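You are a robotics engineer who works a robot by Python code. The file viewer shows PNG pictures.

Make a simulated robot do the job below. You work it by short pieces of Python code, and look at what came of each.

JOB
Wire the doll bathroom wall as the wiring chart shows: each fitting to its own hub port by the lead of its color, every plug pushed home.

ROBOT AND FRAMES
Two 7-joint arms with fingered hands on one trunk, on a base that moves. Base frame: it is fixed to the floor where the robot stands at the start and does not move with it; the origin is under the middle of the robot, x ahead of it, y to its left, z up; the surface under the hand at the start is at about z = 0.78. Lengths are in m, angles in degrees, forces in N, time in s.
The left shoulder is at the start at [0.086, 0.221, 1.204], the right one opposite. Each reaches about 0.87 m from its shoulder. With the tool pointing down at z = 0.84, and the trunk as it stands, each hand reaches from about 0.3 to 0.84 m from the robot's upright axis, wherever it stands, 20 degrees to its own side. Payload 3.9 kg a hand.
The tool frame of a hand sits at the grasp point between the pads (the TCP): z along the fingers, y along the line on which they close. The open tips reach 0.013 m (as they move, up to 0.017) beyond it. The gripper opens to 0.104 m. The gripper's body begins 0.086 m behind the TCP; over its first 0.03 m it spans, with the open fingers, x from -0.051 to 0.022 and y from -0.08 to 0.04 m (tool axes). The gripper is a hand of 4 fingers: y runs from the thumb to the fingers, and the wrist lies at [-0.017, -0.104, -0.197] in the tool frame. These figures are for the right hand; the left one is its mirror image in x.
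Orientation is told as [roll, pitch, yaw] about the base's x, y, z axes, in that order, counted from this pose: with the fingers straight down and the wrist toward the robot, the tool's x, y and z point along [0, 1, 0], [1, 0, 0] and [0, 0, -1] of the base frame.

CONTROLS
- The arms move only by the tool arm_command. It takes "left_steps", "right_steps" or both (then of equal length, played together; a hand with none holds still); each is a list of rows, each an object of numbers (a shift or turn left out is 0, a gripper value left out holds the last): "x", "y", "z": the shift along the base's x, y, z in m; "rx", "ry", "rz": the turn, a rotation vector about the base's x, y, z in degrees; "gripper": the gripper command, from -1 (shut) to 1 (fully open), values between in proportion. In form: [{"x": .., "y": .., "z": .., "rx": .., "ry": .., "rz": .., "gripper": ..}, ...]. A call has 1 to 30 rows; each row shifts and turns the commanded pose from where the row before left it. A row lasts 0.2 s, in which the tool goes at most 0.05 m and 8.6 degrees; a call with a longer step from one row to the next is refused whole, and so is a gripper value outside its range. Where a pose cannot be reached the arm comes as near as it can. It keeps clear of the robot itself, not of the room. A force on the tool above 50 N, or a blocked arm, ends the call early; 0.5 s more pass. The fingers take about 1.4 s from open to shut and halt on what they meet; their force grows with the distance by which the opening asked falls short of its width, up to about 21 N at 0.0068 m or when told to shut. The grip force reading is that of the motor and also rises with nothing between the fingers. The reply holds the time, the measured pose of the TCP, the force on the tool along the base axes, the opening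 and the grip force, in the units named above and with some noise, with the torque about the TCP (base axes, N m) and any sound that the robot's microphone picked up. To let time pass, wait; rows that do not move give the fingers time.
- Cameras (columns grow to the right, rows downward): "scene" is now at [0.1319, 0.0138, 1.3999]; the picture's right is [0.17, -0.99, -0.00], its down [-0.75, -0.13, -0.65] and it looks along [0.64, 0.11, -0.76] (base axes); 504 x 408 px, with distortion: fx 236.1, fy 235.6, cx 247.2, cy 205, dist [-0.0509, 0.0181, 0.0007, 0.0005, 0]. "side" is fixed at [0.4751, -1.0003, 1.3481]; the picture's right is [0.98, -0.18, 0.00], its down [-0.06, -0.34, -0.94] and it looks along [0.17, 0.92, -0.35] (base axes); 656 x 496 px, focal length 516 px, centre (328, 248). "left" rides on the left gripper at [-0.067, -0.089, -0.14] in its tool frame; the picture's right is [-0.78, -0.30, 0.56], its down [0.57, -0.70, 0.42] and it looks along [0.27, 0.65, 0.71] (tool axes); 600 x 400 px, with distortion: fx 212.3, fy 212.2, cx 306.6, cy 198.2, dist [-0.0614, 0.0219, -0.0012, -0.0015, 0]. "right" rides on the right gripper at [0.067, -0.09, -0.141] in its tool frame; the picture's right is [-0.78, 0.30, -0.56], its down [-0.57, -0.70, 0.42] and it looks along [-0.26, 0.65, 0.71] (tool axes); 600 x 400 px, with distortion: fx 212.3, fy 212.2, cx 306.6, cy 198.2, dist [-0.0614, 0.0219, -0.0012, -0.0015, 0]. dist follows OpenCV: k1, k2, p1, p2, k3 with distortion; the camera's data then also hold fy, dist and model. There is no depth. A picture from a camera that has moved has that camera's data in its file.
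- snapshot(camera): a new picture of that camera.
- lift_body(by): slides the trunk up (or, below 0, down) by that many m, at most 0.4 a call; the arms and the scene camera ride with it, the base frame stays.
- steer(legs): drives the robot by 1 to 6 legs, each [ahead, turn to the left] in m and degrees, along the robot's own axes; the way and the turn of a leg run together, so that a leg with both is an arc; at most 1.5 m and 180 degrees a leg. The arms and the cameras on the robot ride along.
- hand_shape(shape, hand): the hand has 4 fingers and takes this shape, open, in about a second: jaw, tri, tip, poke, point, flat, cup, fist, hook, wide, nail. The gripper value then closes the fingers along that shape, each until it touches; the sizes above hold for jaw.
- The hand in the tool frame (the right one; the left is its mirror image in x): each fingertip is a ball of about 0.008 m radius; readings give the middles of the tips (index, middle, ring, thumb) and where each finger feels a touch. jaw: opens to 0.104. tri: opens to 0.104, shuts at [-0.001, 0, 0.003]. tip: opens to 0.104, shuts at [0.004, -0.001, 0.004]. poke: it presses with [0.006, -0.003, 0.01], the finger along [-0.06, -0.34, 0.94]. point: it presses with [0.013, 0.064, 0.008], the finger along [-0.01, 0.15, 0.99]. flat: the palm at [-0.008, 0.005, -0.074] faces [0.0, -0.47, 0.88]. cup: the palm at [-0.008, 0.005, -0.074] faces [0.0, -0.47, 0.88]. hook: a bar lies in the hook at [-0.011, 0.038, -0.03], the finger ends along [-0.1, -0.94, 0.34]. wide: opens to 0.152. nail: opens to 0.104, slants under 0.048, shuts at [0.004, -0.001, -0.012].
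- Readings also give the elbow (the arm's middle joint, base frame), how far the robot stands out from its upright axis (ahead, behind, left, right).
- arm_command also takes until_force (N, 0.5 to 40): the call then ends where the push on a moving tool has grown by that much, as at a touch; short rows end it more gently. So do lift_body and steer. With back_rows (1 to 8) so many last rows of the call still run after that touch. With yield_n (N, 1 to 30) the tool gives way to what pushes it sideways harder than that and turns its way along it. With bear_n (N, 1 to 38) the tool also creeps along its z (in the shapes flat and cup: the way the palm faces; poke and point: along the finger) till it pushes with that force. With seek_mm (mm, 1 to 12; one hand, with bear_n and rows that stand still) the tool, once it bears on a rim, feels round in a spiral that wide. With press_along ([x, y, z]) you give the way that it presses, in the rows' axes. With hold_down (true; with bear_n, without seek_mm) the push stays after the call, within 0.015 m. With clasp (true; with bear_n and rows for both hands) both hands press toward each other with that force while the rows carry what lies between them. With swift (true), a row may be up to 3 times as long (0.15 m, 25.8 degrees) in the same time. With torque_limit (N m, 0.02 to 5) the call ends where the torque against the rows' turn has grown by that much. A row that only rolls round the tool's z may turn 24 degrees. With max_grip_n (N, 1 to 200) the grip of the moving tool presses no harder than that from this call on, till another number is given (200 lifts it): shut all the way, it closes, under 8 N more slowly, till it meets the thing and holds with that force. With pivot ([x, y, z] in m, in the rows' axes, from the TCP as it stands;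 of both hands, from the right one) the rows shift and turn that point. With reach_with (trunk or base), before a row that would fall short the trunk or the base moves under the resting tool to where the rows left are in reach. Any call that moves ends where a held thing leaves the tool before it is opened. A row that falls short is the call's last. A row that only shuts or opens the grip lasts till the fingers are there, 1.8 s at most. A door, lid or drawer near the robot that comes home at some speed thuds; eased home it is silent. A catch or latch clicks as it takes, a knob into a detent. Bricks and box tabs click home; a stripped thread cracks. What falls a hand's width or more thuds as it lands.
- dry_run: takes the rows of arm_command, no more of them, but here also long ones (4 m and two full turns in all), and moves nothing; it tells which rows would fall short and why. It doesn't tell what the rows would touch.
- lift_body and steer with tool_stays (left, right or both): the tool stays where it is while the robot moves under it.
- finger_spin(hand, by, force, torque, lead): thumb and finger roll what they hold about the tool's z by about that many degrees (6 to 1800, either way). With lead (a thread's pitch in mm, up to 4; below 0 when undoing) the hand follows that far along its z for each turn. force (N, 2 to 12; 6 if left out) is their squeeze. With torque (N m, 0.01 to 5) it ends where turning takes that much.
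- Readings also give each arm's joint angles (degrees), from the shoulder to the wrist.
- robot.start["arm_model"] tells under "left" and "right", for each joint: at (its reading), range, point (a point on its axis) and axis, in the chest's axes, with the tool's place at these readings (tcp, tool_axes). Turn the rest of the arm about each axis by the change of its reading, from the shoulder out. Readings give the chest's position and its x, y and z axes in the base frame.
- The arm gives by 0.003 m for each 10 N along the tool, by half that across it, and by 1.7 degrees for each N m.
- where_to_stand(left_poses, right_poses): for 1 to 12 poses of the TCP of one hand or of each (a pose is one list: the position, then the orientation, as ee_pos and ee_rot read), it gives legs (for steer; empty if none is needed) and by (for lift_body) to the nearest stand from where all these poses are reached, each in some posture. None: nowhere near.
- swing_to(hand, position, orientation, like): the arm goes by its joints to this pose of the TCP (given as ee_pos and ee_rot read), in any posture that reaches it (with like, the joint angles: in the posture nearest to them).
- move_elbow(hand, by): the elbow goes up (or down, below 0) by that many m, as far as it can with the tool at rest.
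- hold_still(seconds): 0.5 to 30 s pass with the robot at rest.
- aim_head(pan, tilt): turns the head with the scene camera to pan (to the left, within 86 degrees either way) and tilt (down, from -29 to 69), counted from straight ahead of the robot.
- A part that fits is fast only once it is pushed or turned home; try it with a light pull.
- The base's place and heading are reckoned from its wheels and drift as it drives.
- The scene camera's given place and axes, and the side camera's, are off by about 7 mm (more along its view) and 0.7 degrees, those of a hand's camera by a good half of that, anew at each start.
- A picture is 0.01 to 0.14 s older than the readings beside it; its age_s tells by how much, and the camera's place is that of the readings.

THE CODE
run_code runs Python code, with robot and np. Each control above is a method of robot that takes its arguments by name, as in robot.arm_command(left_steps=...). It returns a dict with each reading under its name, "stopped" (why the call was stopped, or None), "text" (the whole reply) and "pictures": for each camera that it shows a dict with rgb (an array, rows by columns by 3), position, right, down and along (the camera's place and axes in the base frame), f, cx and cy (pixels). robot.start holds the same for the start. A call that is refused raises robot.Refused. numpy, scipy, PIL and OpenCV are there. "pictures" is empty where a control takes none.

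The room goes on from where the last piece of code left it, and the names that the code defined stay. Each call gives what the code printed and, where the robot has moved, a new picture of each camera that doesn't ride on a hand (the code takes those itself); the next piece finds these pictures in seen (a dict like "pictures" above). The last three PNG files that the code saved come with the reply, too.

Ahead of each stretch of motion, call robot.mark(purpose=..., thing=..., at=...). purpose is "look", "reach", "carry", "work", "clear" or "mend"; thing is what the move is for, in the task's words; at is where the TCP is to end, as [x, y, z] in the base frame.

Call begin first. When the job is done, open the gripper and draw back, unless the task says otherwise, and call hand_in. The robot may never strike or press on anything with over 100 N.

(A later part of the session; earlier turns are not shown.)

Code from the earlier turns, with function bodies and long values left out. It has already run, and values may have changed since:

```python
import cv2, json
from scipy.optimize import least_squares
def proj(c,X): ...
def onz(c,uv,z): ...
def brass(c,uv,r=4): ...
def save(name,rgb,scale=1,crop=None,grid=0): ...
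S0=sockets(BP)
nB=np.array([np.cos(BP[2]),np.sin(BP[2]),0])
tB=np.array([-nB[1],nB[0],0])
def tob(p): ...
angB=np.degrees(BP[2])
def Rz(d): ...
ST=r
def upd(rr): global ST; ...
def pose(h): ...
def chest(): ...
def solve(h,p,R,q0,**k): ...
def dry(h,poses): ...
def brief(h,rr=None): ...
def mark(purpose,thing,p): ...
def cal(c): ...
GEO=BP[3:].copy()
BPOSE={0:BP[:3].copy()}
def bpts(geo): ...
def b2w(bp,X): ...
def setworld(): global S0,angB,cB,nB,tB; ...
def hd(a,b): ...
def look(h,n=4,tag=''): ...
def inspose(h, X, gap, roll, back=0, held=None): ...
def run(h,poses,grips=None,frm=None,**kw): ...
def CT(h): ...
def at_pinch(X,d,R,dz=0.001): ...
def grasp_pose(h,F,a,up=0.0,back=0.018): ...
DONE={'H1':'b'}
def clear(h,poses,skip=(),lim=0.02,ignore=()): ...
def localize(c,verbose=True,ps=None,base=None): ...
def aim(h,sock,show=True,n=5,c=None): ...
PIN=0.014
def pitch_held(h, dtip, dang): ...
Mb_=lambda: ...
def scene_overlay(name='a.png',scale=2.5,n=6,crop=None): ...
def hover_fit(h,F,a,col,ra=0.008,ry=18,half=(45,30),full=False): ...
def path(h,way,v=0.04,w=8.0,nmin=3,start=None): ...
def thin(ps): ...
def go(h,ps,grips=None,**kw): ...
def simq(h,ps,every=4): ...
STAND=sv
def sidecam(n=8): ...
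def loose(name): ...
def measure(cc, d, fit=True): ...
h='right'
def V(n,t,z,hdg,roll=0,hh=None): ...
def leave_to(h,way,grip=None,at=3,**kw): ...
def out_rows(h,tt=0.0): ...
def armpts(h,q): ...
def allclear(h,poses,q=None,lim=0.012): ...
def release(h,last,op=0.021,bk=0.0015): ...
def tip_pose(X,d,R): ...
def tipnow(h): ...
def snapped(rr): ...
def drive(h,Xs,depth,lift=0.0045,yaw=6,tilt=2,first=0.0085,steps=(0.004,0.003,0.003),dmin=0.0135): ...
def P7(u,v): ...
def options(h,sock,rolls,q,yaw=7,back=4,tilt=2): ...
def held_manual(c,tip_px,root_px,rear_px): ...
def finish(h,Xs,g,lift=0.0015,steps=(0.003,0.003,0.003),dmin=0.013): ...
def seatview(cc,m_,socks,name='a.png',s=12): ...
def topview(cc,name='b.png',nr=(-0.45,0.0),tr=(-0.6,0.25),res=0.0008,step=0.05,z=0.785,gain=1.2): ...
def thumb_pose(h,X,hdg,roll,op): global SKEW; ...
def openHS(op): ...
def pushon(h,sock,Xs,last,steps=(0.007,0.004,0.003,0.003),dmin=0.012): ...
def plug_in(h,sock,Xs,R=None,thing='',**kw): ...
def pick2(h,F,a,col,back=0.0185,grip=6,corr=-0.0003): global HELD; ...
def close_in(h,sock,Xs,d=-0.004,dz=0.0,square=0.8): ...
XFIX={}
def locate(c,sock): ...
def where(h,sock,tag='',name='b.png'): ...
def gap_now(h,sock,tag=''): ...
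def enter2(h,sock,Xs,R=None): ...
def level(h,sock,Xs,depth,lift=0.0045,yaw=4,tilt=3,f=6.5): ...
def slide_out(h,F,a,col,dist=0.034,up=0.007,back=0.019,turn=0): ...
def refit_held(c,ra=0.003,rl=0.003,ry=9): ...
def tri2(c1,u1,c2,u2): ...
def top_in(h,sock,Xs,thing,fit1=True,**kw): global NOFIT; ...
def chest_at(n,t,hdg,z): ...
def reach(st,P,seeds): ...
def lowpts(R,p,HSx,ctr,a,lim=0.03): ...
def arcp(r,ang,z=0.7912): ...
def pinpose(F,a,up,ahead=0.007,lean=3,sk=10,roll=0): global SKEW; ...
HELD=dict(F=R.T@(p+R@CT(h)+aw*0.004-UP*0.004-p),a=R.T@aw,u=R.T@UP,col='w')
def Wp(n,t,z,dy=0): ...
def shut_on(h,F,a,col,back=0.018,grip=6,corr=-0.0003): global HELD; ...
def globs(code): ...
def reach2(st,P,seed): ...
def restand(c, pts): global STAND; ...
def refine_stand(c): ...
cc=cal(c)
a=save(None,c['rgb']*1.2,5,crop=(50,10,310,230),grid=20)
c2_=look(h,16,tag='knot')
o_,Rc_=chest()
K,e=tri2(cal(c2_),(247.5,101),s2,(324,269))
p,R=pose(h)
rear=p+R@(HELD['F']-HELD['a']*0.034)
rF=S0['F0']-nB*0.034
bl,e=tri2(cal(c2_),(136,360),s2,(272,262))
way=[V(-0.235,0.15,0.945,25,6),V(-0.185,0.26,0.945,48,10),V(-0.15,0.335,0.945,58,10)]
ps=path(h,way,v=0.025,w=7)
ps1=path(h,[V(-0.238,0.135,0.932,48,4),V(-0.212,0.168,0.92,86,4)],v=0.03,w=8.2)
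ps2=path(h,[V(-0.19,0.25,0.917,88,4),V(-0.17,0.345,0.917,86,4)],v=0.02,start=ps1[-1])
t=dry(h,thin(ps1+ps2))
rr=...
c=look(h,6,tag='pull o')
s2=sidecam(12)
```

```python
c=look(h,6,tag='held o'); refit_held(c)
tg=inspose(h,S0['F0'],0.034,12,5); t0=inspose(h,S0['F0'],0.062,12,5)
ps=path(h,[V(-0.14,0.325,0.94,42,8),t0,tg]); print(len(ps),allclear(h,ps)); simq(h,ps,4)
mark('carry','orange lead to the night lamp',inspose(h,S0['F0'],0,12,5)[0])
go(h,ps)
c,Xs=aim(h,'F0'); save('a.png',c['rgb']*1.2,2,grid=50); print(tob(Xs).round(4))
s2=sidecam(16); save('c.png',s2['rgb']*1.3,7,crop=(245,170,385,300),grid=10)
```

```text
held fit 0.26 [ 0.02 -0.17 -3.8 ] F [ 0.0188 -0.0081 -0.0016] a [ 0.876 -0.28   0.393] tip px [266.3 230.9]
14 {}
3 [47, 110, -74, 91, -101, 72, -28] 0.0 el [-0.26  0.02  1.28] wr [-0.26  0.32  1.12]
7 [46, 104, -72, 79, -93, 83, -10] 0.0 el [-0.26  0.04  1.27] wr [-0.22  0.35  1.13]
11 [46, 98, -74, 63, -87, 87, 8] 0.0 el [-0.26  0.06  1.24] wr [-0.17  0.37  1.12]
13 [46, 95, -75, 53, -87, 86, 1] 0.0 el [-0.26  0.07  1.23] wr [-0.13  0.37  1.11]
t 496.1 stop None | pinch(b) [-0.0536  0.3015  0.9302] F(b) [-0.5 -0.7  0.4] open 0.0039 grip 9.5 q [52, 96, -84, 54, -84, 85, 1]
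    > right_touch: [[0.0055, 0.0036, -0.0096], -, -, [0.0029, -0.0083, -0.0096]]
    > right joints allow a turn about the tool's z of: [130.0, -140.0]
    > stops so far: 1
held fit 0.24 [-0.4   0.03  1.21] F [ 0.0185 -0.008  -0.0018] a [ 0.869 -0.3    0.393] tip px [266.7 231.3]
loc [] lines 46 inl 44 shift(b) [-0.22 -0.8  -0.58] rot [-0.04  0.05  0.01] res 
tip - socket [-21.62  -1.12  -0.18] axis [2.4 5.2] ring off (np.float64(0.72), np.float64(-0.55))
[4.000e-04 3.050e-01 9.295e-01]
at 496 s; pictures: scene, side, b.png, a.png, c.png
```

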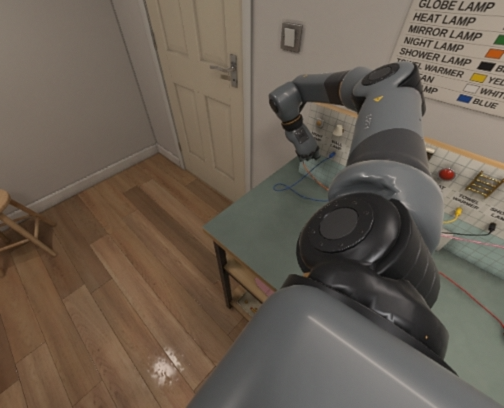

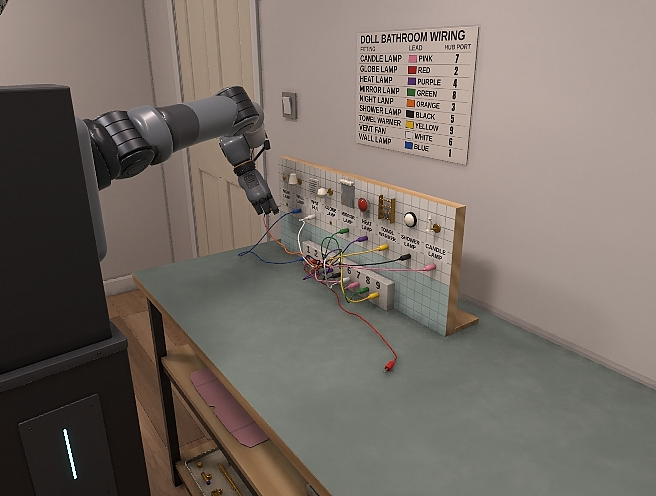

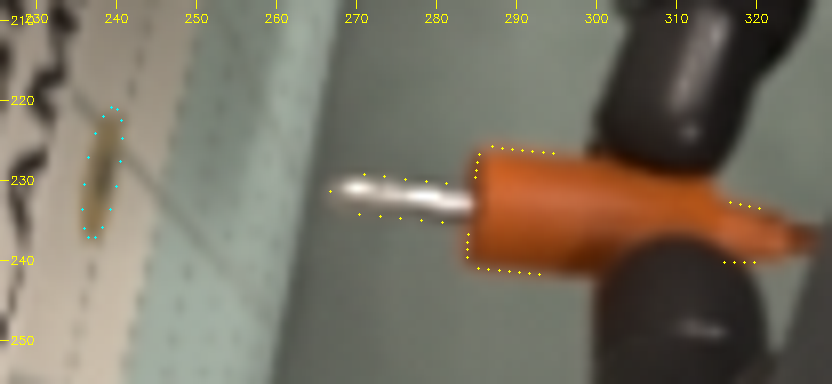

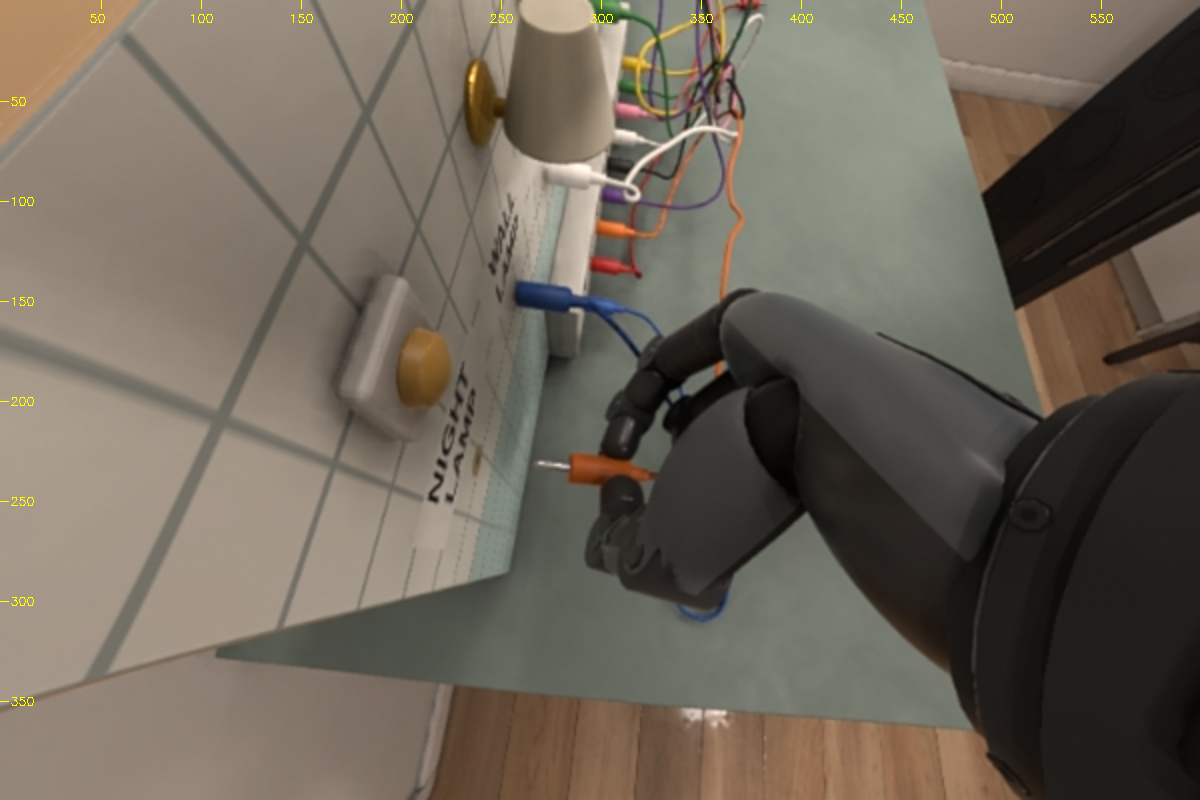

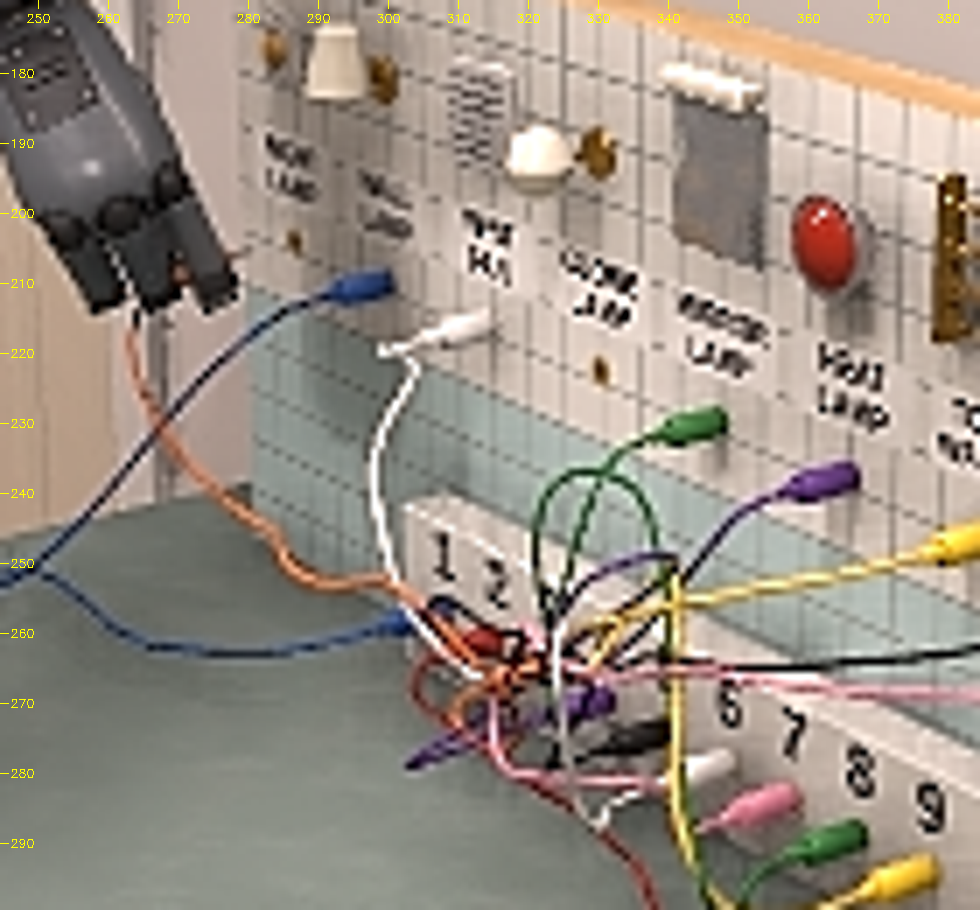

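```python
mark('work','orange plug into the night lamp socket',at_pinch(Xs,0.015,pose(h)[1],0.004)[0])
c,Xs2=close_in(h,'F0',Xs); print('moved',((Xs2-Xs)@Mb_().T*1e3).round(1))
def sidecheck(Xs,name='a.png'):
    T,aa=tipnow(h)[:2]; s2=sidecam(40); u,v=proj(s2,Xs)[0]; crop=(int(u)-10,int(v)-8,int(u)+8,int(v)+8)
    a=save(None,(s2['rgb']-50)*2.0,44,crop=crop,grid=2)
    for X,colr in ((Xs,(0,255,255)),(T,(255,255,0)),(T-aa*PIN,(255,255,0))):
        u_,v_=proj(s2,X)[0]; print(round(u_,2),round(v_,2)); cv2.circle(a,(int((u_-crop[0]+.5)*44),int((v_-crop[1]+.5)*44)),3,colr,-1)
    save(name,a); g_=s2['rgb'].mean(2); print('   ',np.arange(int(u)-6,int(u)+4))
    for k in range(int(v)-3,int(v)+6): print(k,g_[k,int(u)-6:int(u)+4].round().astype(int))
sidecheck(Xs2)
```

```text
{}
t 497.1 stop None | pinch(b) [-0.0371  0.3035  0.9302] F(b) [ 0.4 -0.7 -0.4] open 0.0039 grip 9.6 q [52, 93, -83, 47, -84, 86, -1]
    > right_touch: [[0.0061, 0.0036, -0.0099], -, -, [0.0034, -0.008, -0.0093]]
    > right joints allow a turn about the tool's z of: [130.0, -140.0]
    > stops so far: 1
held fit 0.24 [ 0.08 -0.08 -0.19] F [ 0.0186 -0.0079 -0.0017] a [ 0.871 -0.297  0.393] tip px [266.7 231.2]
loc [] lines 40 inl 39 shift(b) [ 0.1  -0.68  0.56] rot [-0.12 -0.    0.03] res 
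tip - socket [-4.55 -0.05  1.  ] axis [0.1 5.3] ring off (np.float64(1.63), np.float64(-0.74))
moved [-0.5 -0.4 -1.1]
286.56 204.46
285.26 204.39
281.31 205.54
    [280 281 282 283 284 285 286 287 288 289]
201 [129 111 116  98 102  89  87  73  80  81]
202 [112 112 115  98 101  87  84  74  83  81]
203 [ 78 107 121 113  81  93  50  53  89  84]
204 [53 54 77 57 39 70 40 23 86 87]
205 [ 55  73  89  89 108  84  55  28  81  75]
206 [ 58  35  44 108  98  92  96  51  69  76]
207 [ 35  28  66 102 102  92  89  89  87  70]
208 [ 36  31   6 119 108 100  89  87  83  88]
209 [ 26  17   7 107 107 102  88  94  76  79]
at 497 s; pictures: scene, side, b.png, a.png
```

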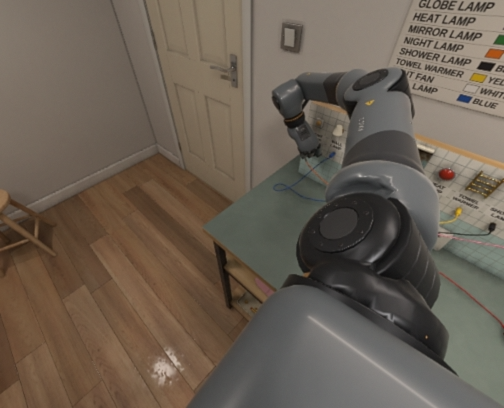

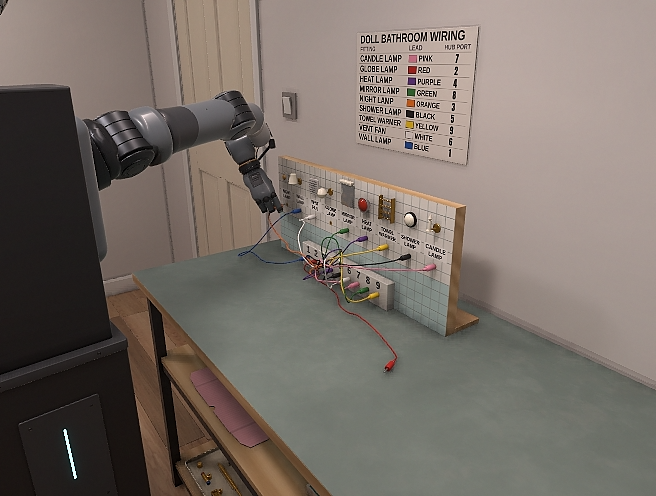

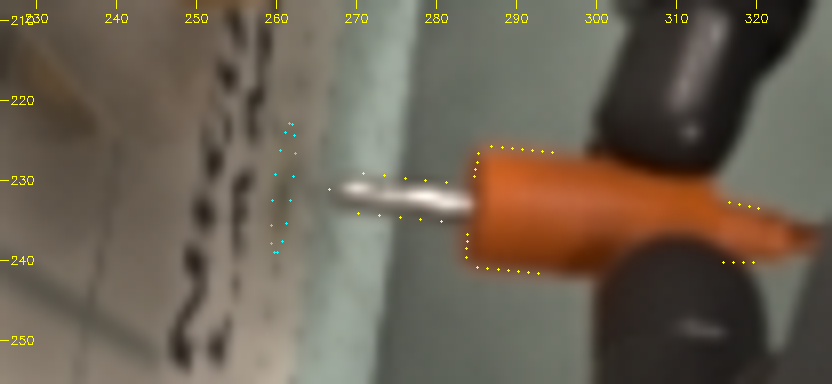

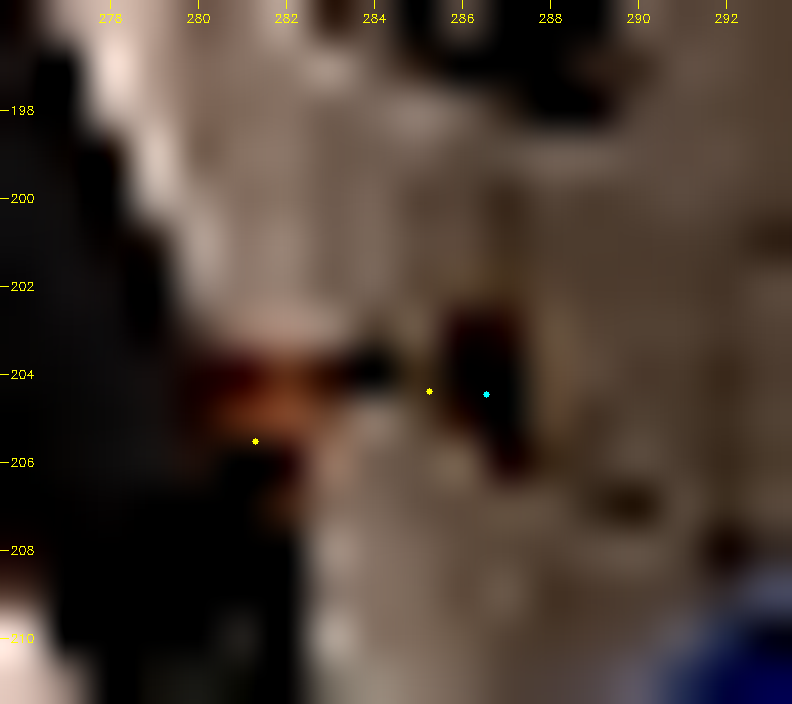

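```python
g0=s2['rgb'].mean(2); s3=sidecam(40); g1=s3['rgb'].mean(2)
print('   ',np.arange(274,290))
for k in range(201,210): print(k,g0[k,274:290].round().astype(int))
for k in range(201,210): print(k,(g1[k,274:290]/g0[k,274:290]*100).round().astype(int))
a=np.hstack([save(None,(s_['rgb']-30)*1.7,30,crop=(270,196,292,214),grid=2) for s_ in (s2,s3)]); save('a.png',a)
c=look(h,12,tag='F0 mouth'); save('b.png',c['rgb']*1.3,14,crop=(252,215,330,252),grid=5)
```

```text
[274 275 276 277 278 279 280 281 282 283 284 285 286 287 288 289]
201 [ 45 156 135 132 132 134 127 130 128 113 124 122 120 106 102  94]
202 [ 47 108 142 134 133 134 133 133 132 120 129 126 114 102 106  95]
203 [ 54  51 155 136 134 133 100 106 137 123 130 135  64  66 123  98]
204 [ 57  48 110 144 137 136 137 138 107  88 136 140  51  22 111 100]
205 [ 58  54  61 134 149 117  81 126 134 129 124  97  83  42 112 100]
206 [ 56  59  53  57  67  90 106 134 132 123 129 128 132  73  88 102]
207 [ 56  58  58  30 127 151 132 132 130 124 131 128 128 128 110  80]
208 [ 57  57  49  14 130 145 130 131 129 125 131 129 124 123 105 101]
209 [ 37  32  30  25   2 167 129 132 131 126 127 130 125 125 107 104]
201 [ 93  34  42  43  39  48 102  86  91  87  83  73  73  69  78  86]
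202 [84 48 38 43 42 35 85 84 87 82 78 68 73 72 78 85]
203 [ 63  91  34  41  42  38  78 102  88  92  62  69  77  81  72  86]
204 [ 72  93  48  37  41  42  39  39  72  66  29  50  79 105  77  87]
205 [55 74 78 39 37 50 67 58 67 69 87 87 67 67 72 75]
206 [57 68 80 92 84 66 55 26 34 88 76 73 73 69 79 75]
207 [140 143  59 162  41  29  26  21  51  82  78  72  69  69  79  87]
208 [ 33  82  99 331  28  21  28  24   4  95  83  78  72  71  79  86]
209 [   6  247  263   68 1378   22   20   13    5   85   84   79   71   75
   71   76]
at 497 s; pictures: a.png, b.png
```

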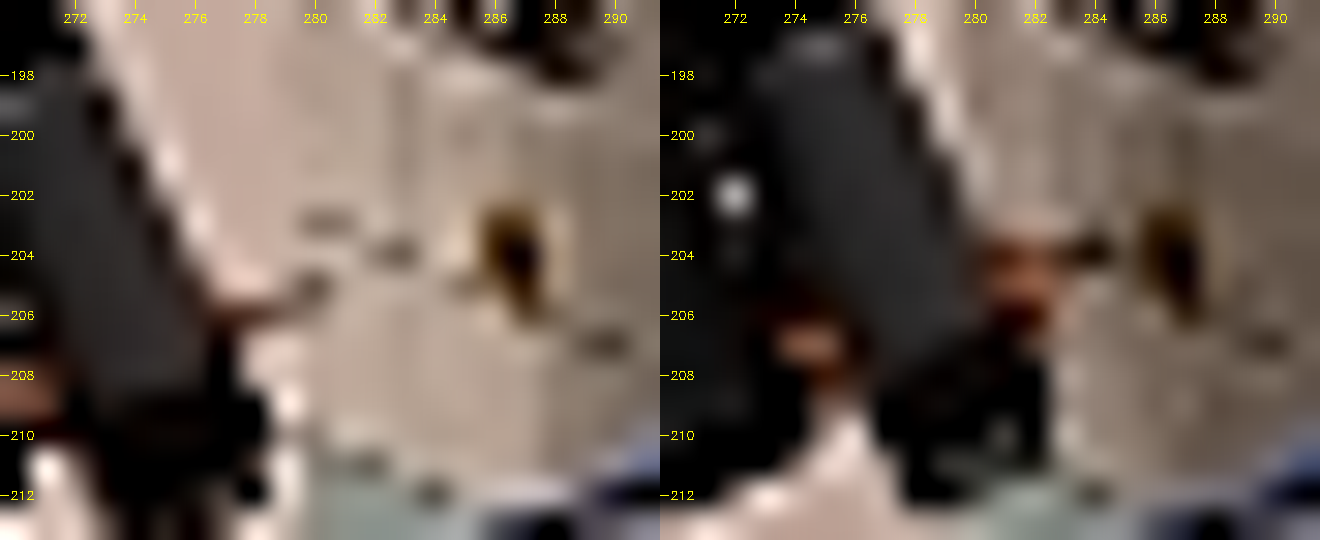

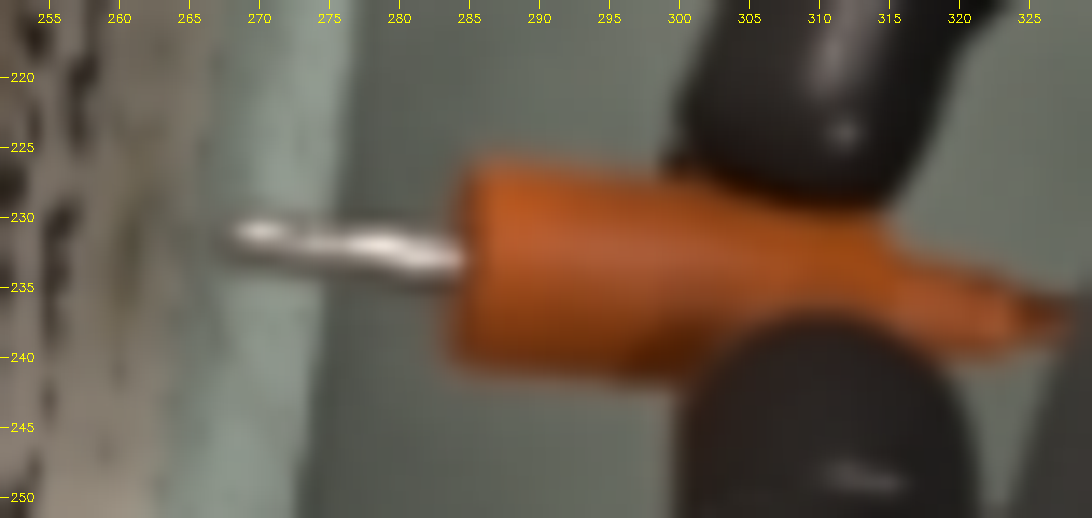

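```python
pitch_held(h,-0.0012,2)
Xs=Xs2.copy(); Xs+=tB*0.0003; XFIX['F0']=Xs
T,aa=tipnow(h)[:2]; print(((T-Xs)@Mb_().T*1e3).round(2),np.degrees([aa@tB,aa[2]]).round(1))
NOFIT=True
try:
    done,last,off,Xs_=plug_in(h,'F0',Xs,None,'orange plug into the night lamp socket',yaw=3,tilt=2)
finally: NOFIT=False
print(done,off)
```

```text
[-4.68 -0.12  2.17] [0.5 7.5]
t 498.8 stop stopped in row 4 (right hand): the force on the tool changed by as much as was asked; the commanded pose now lies on the row's line, as far along as the tool got | pinch(b) [-0.0324  0.3027  0.9274] F(b) [-0.6 -1.3 -0.3] open 0.0038 grip 15.7 q [52, 92, -83, 44, -84, 86, -2]
    > right_touch: [[0.0057, 0.0033, -0.0095], -, -, [0.0027, -0.0086, -0.0076]]
    > right joints allow a turn about the tool's z of: [140.0, -140.0]
    > stops so far: 1
    > stopped in row 4 (right hand): the force on the tool changed by as much as was asked; the commanded pose now lies on the row's line, as far along as the tool got
by picture [ 2.76 -0.02 -0.13] axis [0.4 7.6] cam n -0.0189
{'board': (2, 'tIP')}
t 500.2 stop None | pinch(b) [-0.0257  0.3041  0.9336] F(b) [-3.6 -0.1 -1.1] open 0.0033 grip 21.5 q [53, 91, -84, 42, -85, 87, -1]
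    > right_touch: [[0.0062, 0.003, -0.008], -, -, [0.0026, -0.0083, -0.0075]]
    > right joints allow a turn about the tool's z of: [130.0, -140.0]
    > stops so far: 1
F(b) [-3.6 -0.1 -1.1] M about pin [-0.014  0.05  -0.003] index [-25.  -10.2   3.3] thumb [-27.6  11.    8.3]
by picture [ 7.43 -0.92  5.19] axis [-1.9  9.3] cam n -0.0156
shift mm [-0.   0.1  1. ]
t 501.0 stop None | pinch(b) [-0.0213  0.3037  0.9336] F(b) [-8.6 -2.  -1. ] open 0.0029 grip 21.0 q [53, 90, -84, 40, -85, 87, -2]
    > right_touch: [[0.0059, 0.0033, -0.0086], -, -, [0.0008, -0.0077, -0.0096]]
    > right joints allow a turn about the tool's z of: [130.0, -140.0]
    > stops so far: 1
F(b) [-8.6 -2.  -1. ] M about pin [-0.021  0.005 -0.034] index [-23.7 -11.6   1.5] thumb [-27.8   9.2   4.7]
shift mm [-0.   0.6  0.1]
t 502.0 stop None | pinch(b) [-0.0173  0.3054  0.9334] F(b) [-8.2 -2.4 -2.2] open 0.0029 grip 21.3 q [53, 89, -84, 38, -85, 87, -3]
    > right_touch: [[0.006, 0.0027, -0.0076], -, -, [0.0005, -0.0069, -0.0088]]
    > right joints allow a turn about the tool's z of: [130.0, -140.0]
    > heard: snap
    > stops so far: 1
F(b) [-8.2 -2.4 -2.2] M about pin [-0.006 -0.013 -0.001] index [-19.6  -9.8   0.9] thumb [-23.7  10.9   4.5]
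shift mm [ 0.   0.  -0.2]
t 502.6 stop None | pinch(b) [-0.0172  0.3055  0.9334] F(b) [-11.6  -3.2  -2.6] open 0.0029 grip 20.7 q [53, 89, -84, 38, -85, 87, -3]
    > right_touch: [[0.0059, 0.0022, -0.0083], -, -, [0.0011, -0.0074, -0.0089]]
    > right joints allow a turn about the tool's z of: [130.0, -140.0]
    > stops so far: 1
F(b) [-11.6  -3.2  -2.6] M about pin [-0.002  0.038  0.068] index [-19.5  -9.7   1. ] thumb [-23.7  11.    4.6]
gap mm 1.3 fit 0.18 [ 3.7  0.9 -0.6]
True 0.0013463444357910929
at 503 s; pictures: scene, side, b.png, a.png, c.png
```

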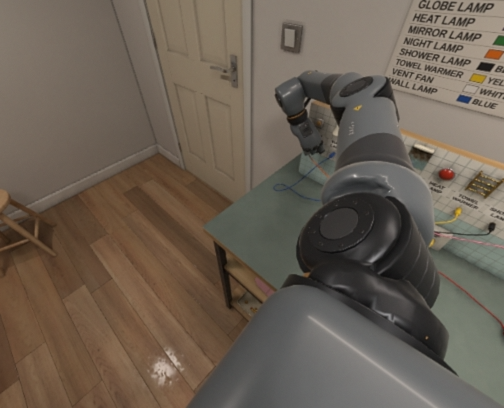

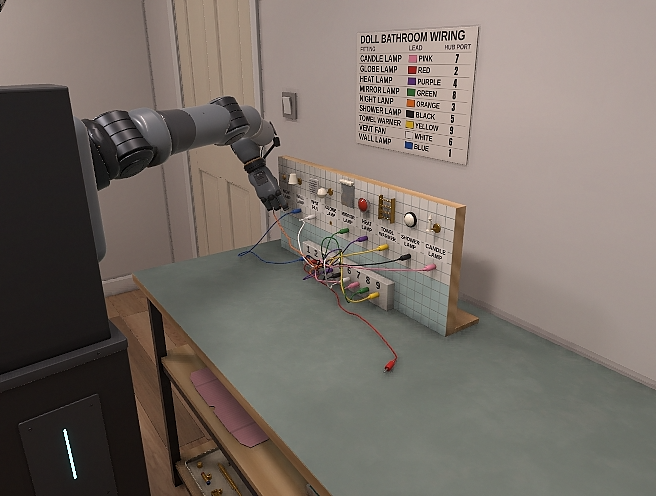

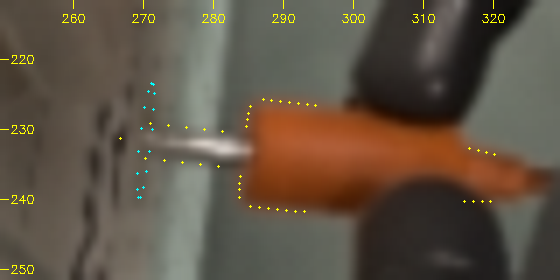

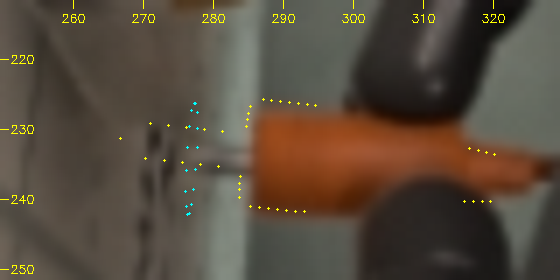

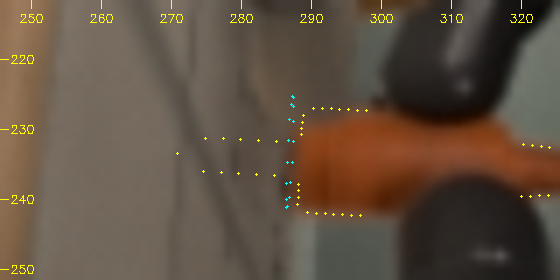

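```python
DONE['F0']='o'
s2=sidecam(12); measure(s2,{'rB':((391.5,362),(384,370.7))}); Fr,ar=loose('rB')
pre=V(-0.262,0.115,0.975,-52,0)
way=[V(-0.15,0.275,0.985,-8,7),pre]
ps,gr=leave_to(h,way); print(len(ps),allclear(h,ps)); print(dry(h,thin(ps))[:100])
q=np.array(ST['right_joint angles'])
for p_,R_ in ps: q,e=solve(h,p_,R_,q,it=14,center=0.03,marg=2)
print(q.round(),e)
bx=np.r_[ST['robot x, y, heading'][:2],0]; pts=armpts(h,q)
for ang in (0,-11,-22,-33,-45):
    Rr=Rz(ang); P=(bx+Rr@(pre[0]-bx),Rr@pre[1]); print(ang,tob(P[0]+P[1]@CT(h)).round(3),clear(h,[P],lim=0.08),'arm max n',round(max(tob(bx+Rr@(x-bx))[0]+r_ for _,x,r_ in pts),3))
print(reach2((-0.7475,-0.1276,95.4,1.197),grasp_pose(h,Fr,ar),[-20,100,-100,60,3,66,53]))
```

```text
rB [-0.189 -0.375] -156 0.34 [1.  1.2 0.6]
14 {'board': (5, 'tIP'), 'plugF0': (4, 'idx')}
every row is in reach
right fingertips at the last pose, as now bent (base frame): [[0.483, 0.213, 0
[ 38. 128. -84. 103. -48.  86.  52.] 4.756224417505851e-16
0 [-0.262  0.115  0.975] {} arm max n -0.125
-11 [-0.224  0.018  0.975] {} arm max n -0.073
-22 [-0.205 -0.085  0.975] {} arm max n -0.045
-33 [-0.206 -0.19   0.975] {} arm max n -0.041
-45 [-0.23  -0.301  0.975] {} arm max n -0.066
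(2, [-47, 54, -119, 22, 82, 103, 34])
at 503 s; pictures: scene, side
```

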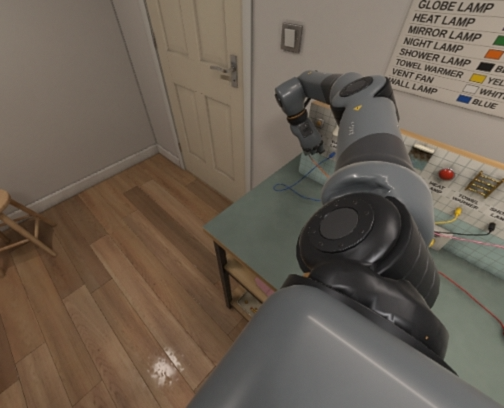

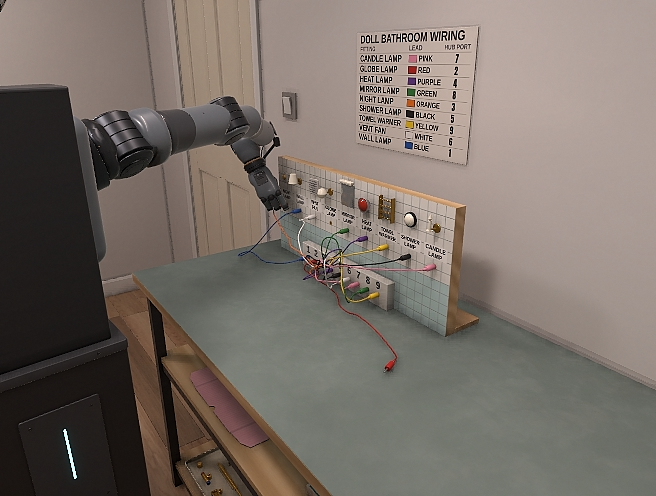

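```python
mark('clear','orange plug in the night lamp socket',out_rows(h)[-1][0])
release(h,last)
pre=V(-0.28,0.075,0.975,-52,0)
ps,gr=leave_to(h,[V(-0.15,0.275,0.985,-8,7),pre])
mark('reach','red lead, free plug',grasp_pose(h,Fr,ar)[0])
go(h,ps,gr)
rr=upd(robot.steer(legs=[[0,-35]])); brief(h)
c=look(h,8,tag='after turn 2'); save('a.png',c['rgb']*1.2,2,grid=50)
s2=sidecam(16); save('c.png',s2['rgb']*1.3,7,crop=(245,170,385,300),grid=10)
sc=scene_overlay('b.png',5,crop=(100,100,340,260))
```

```text
t 504.4 stop None | pinch(b) [-0.0173  0.3063  0.9337] F(b) [ 0.3 -0.7 -0.4] open 0.0226 grip 0.0 q [53, 89, -83, 38, -85, 87, -3]
    > right joints allow a turn about the tool's z of: [130.0, -140.0]
    > stops so far: 1
t 507.9 stop None | pinch(b) [-0.2804  0.0751  0.9751] F(b) [ 0.5 -0.3 -0.5] open 0.0226 grip 0.0 q [49, 135, -95, 112, -52, 86, 54]
    > right joints allow a turn about the tool's z of: [30.0, -140.0]
    > stops so far: 1
t 510.1 stop None | pinch(b) [-0.2469 -0.2269  0.9768] F(b) [ 0.4 -0.7 -0.2] open 0.0226 grip 0.0 q [51, 135, -96, 112, -53, 86, 54]
    > stops so far: 1
at 510 s; pictures: scene, side, a.png, c.png, b.png
```

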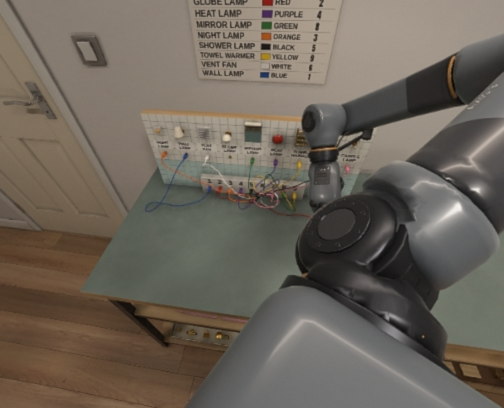

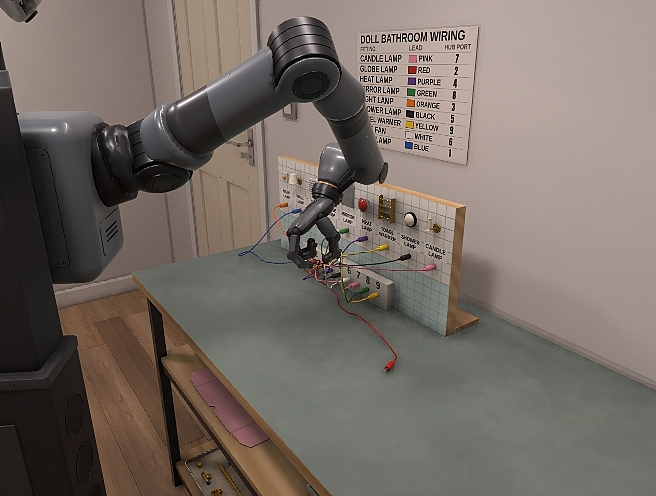

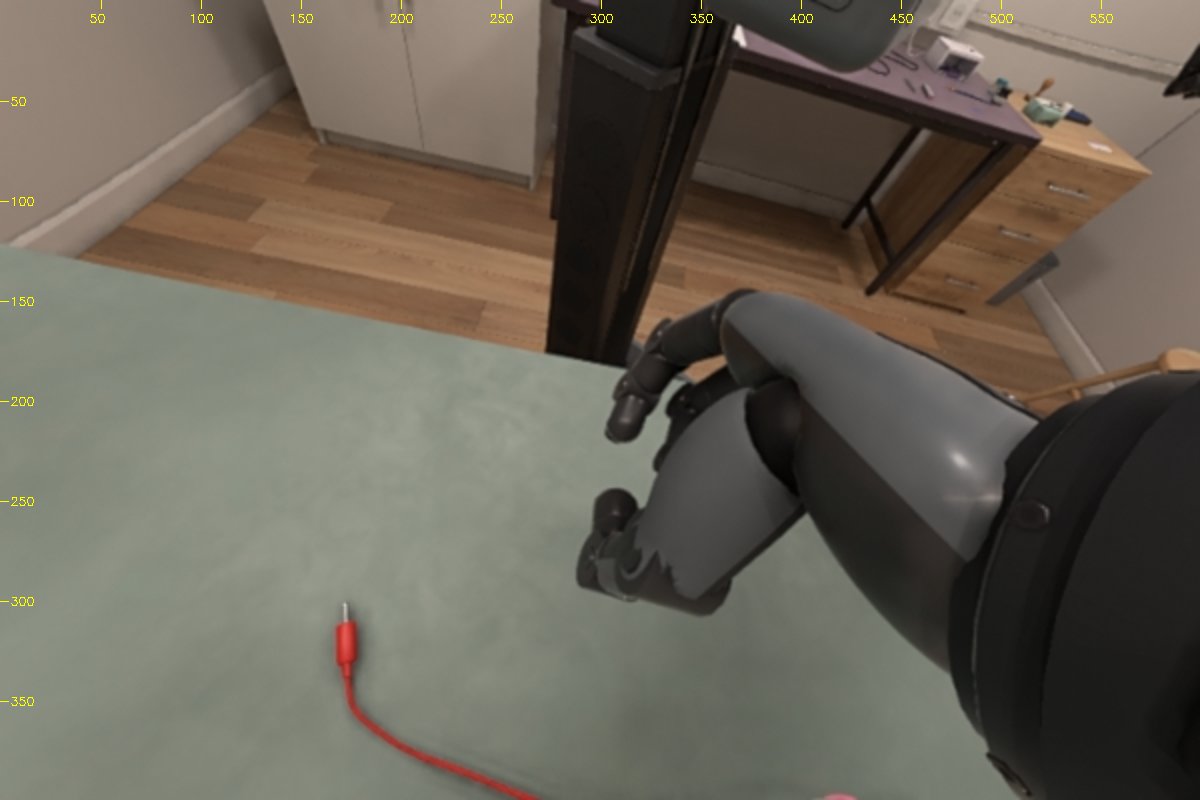

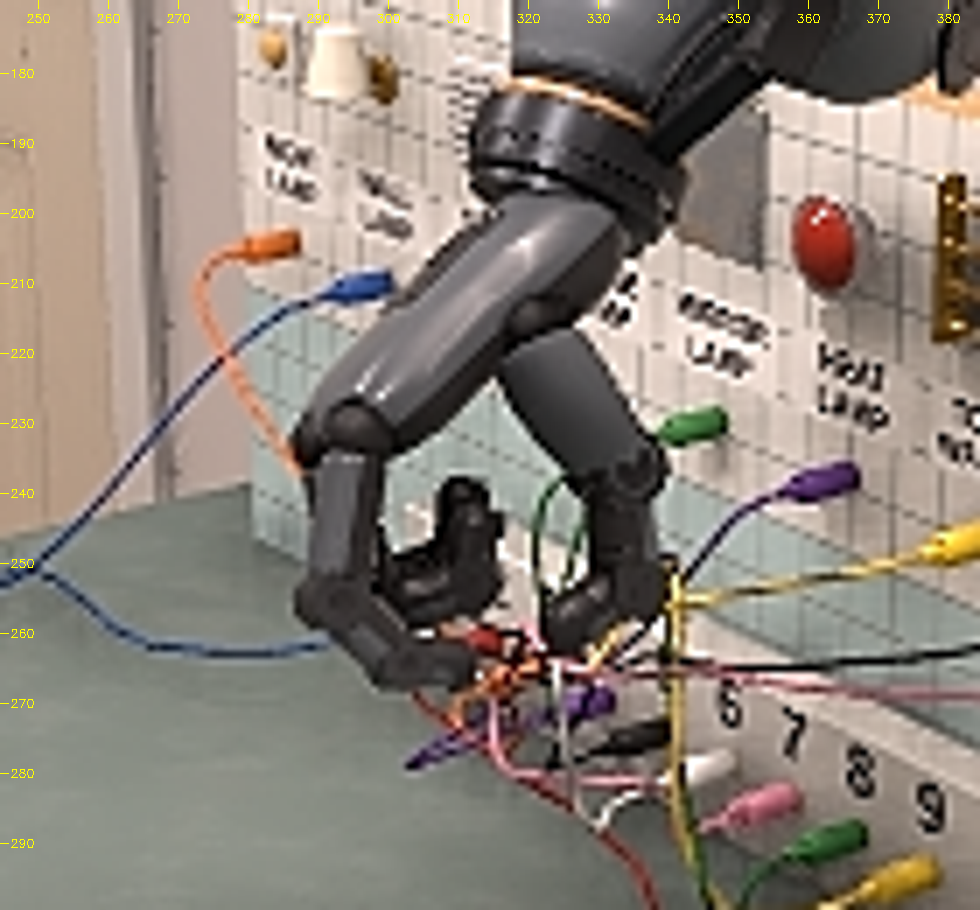

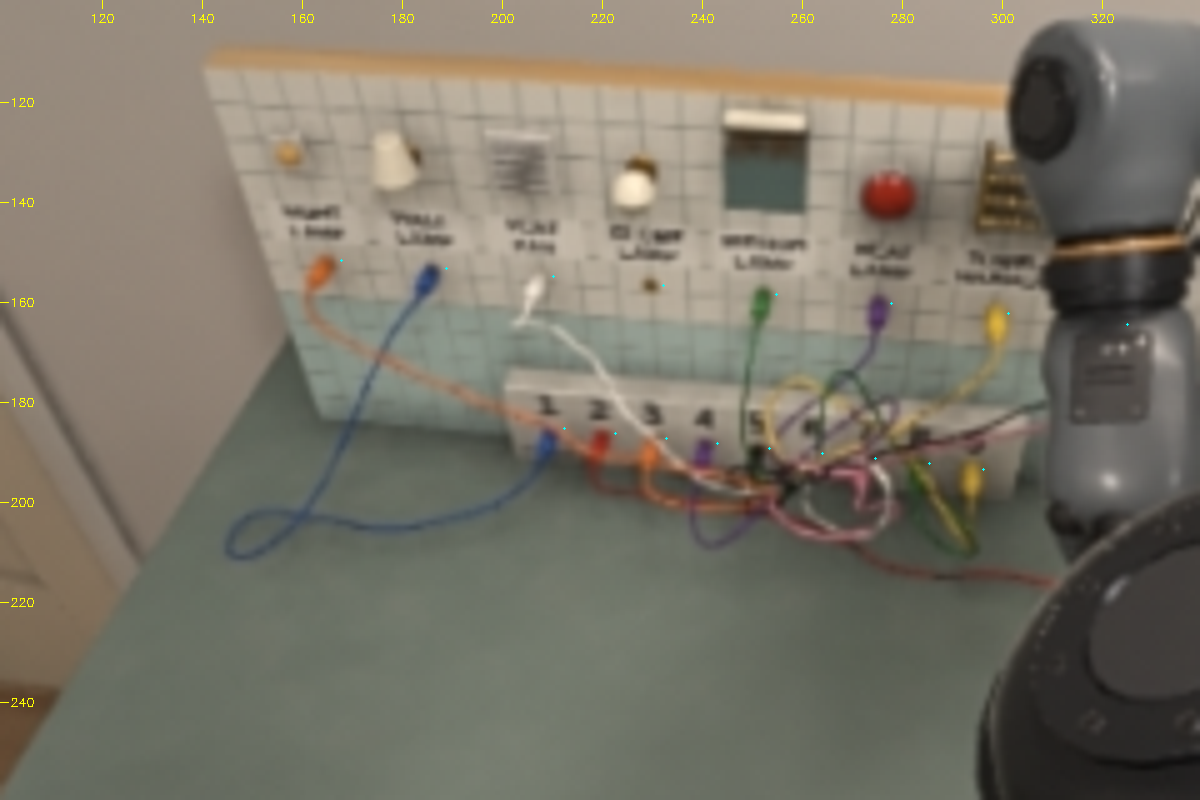

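```python
restand(sc,{'F0':(163.7,154),'F1':(185,155.6),'F2':(206.3,157.3),'F4':(251.7,160.7),'F5':(275.2,162.3),'F6':(298.8,164),'H1':(209,188.5),'H2':(219.6,189),'H9':(293.8,195.5)})
XFIX.clear(); cc=cal(sc); print('F3',proj(cc,S0['F3'])[0].round(2),np.round(brass(sc,np.array([229.7,156.6]),3),2))
c['stand']=STAND; cc=cal(c)
B=onz(cc,(173.3,331),0.786); T=onz(cc,(172.5,301),0.786); print('red by hand cam',tob(T).round(4),tob(B).round(4),hd(B,T)-angB)
s2=sidecam(12); measure(s2,{'rB':((391.5,362),(384,370.7))}); Fr,ar=loose('rB'); print(tob(Fr+ar*PIN))
o_,Rc_=chest(); print(tob(o_),np.degrees(np.arctan2(Rc_[1,0],Rc_[0,0]))-angB)
way=[V(-0.215,-0.33,0.895,-135),grasp_pose(h,Fr,ar,0.05),grasp_pose(h,Fr,ar,0.02)]
ps=path(h,way); print(len(ps),allclear(h,ps,lim=0.03)); print(dry(h,thin(ps))[:100]); simq(h,ps,4)
```

```text
res [-0.1  0.3 -0.2  0.2  0.3  0.   0.1 -0.1 -0.2  0.1 -0.1  0.3  0.2 -0.5
 -0.1 -0.1  0.  -0.1] moved [-0.005   0.0069  0.0129]
F3 [229.63 156.83] [229.61 156.71]
red by hand cam [-0.1997 -0.3782  0.786 ] [-0.1659 -0.3632  0.786 ] -156.08946355275583
rB [-0.189 -0.375] -156 0.34 [1.1 1.1 0.3]
[-0.20149953 -0.3809516   0.786     ]
[-0.75067996 -0.12710101  1.1935    ] 59.9867744442288
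11 {'table': (20, 'rPIP')}
every row is in reach
right fingertips at the last pose, as now bent (base frame): [[0.74, -0.165, 0
3 [35, 134, -103, 102, -31, 74, 49] 0.0 el [-0.35 -0.34  1.36] wr [-0.12 -0.28  1.11]
7 [16, 119, -109, 84, 6, 71, 42] 0.0 el [-0.3  -0.32  1.31] wr [-0.08 -0.4   1.05]
10 [1, 106, -101, 72, 20, 71, 42] 0.0 el [-0.28 -0.33  1.24] wr [-0.07 -0.44  0.98]
at 510 s; pictures: scene, side
```

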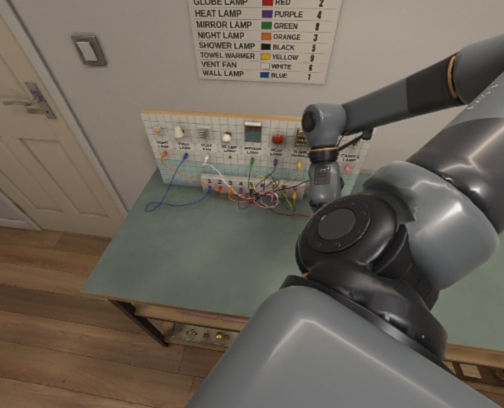

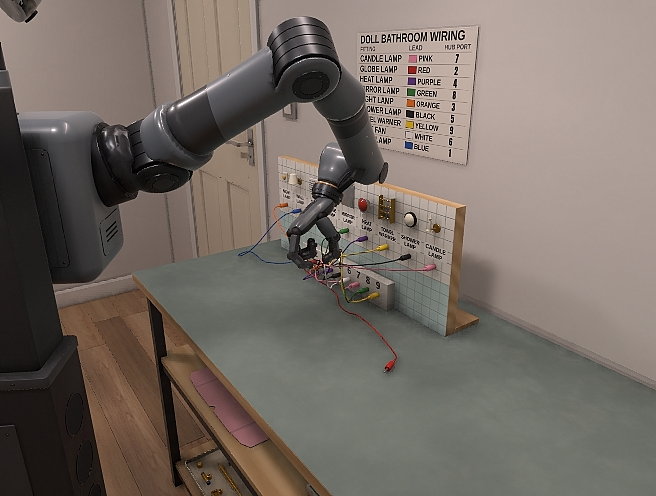

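```python
Fr=Fr+nB*0.001+tB*0.0014
way=[V(-0.215,-0.33,0.895,-135),grasp_pose(h,Fr,ar,0.05),grasp_pose(h,Fr,ar,0.02)]
mark('reach','red lead, free plug',grasp_pose(h,Fr,ar)[0])
go(h,path(h,way))
c,F_,a_=hover_fit(h,Fr,ar,'r',full=True)
```

```text
t 512.7 stop None | pinch(b) [-0.172  -0.3662  0.8086] F(b) [-0.1 -0.2 -0.2] open 0.0226 grip 0.1 q [26, 105, -128, 72, 22, 72, 40]
    > right joints allow a turn about the tool's z of: [260.0, -250.0]
    > stops so far: 1
plug fit 0.21 [ 0.3 -0.5 -1.5] face(b) [-0.1882 -0.3735  0.786 ] heading(b) -157.4
at 513 s; pictures: scene, side, b.png, a.png
```

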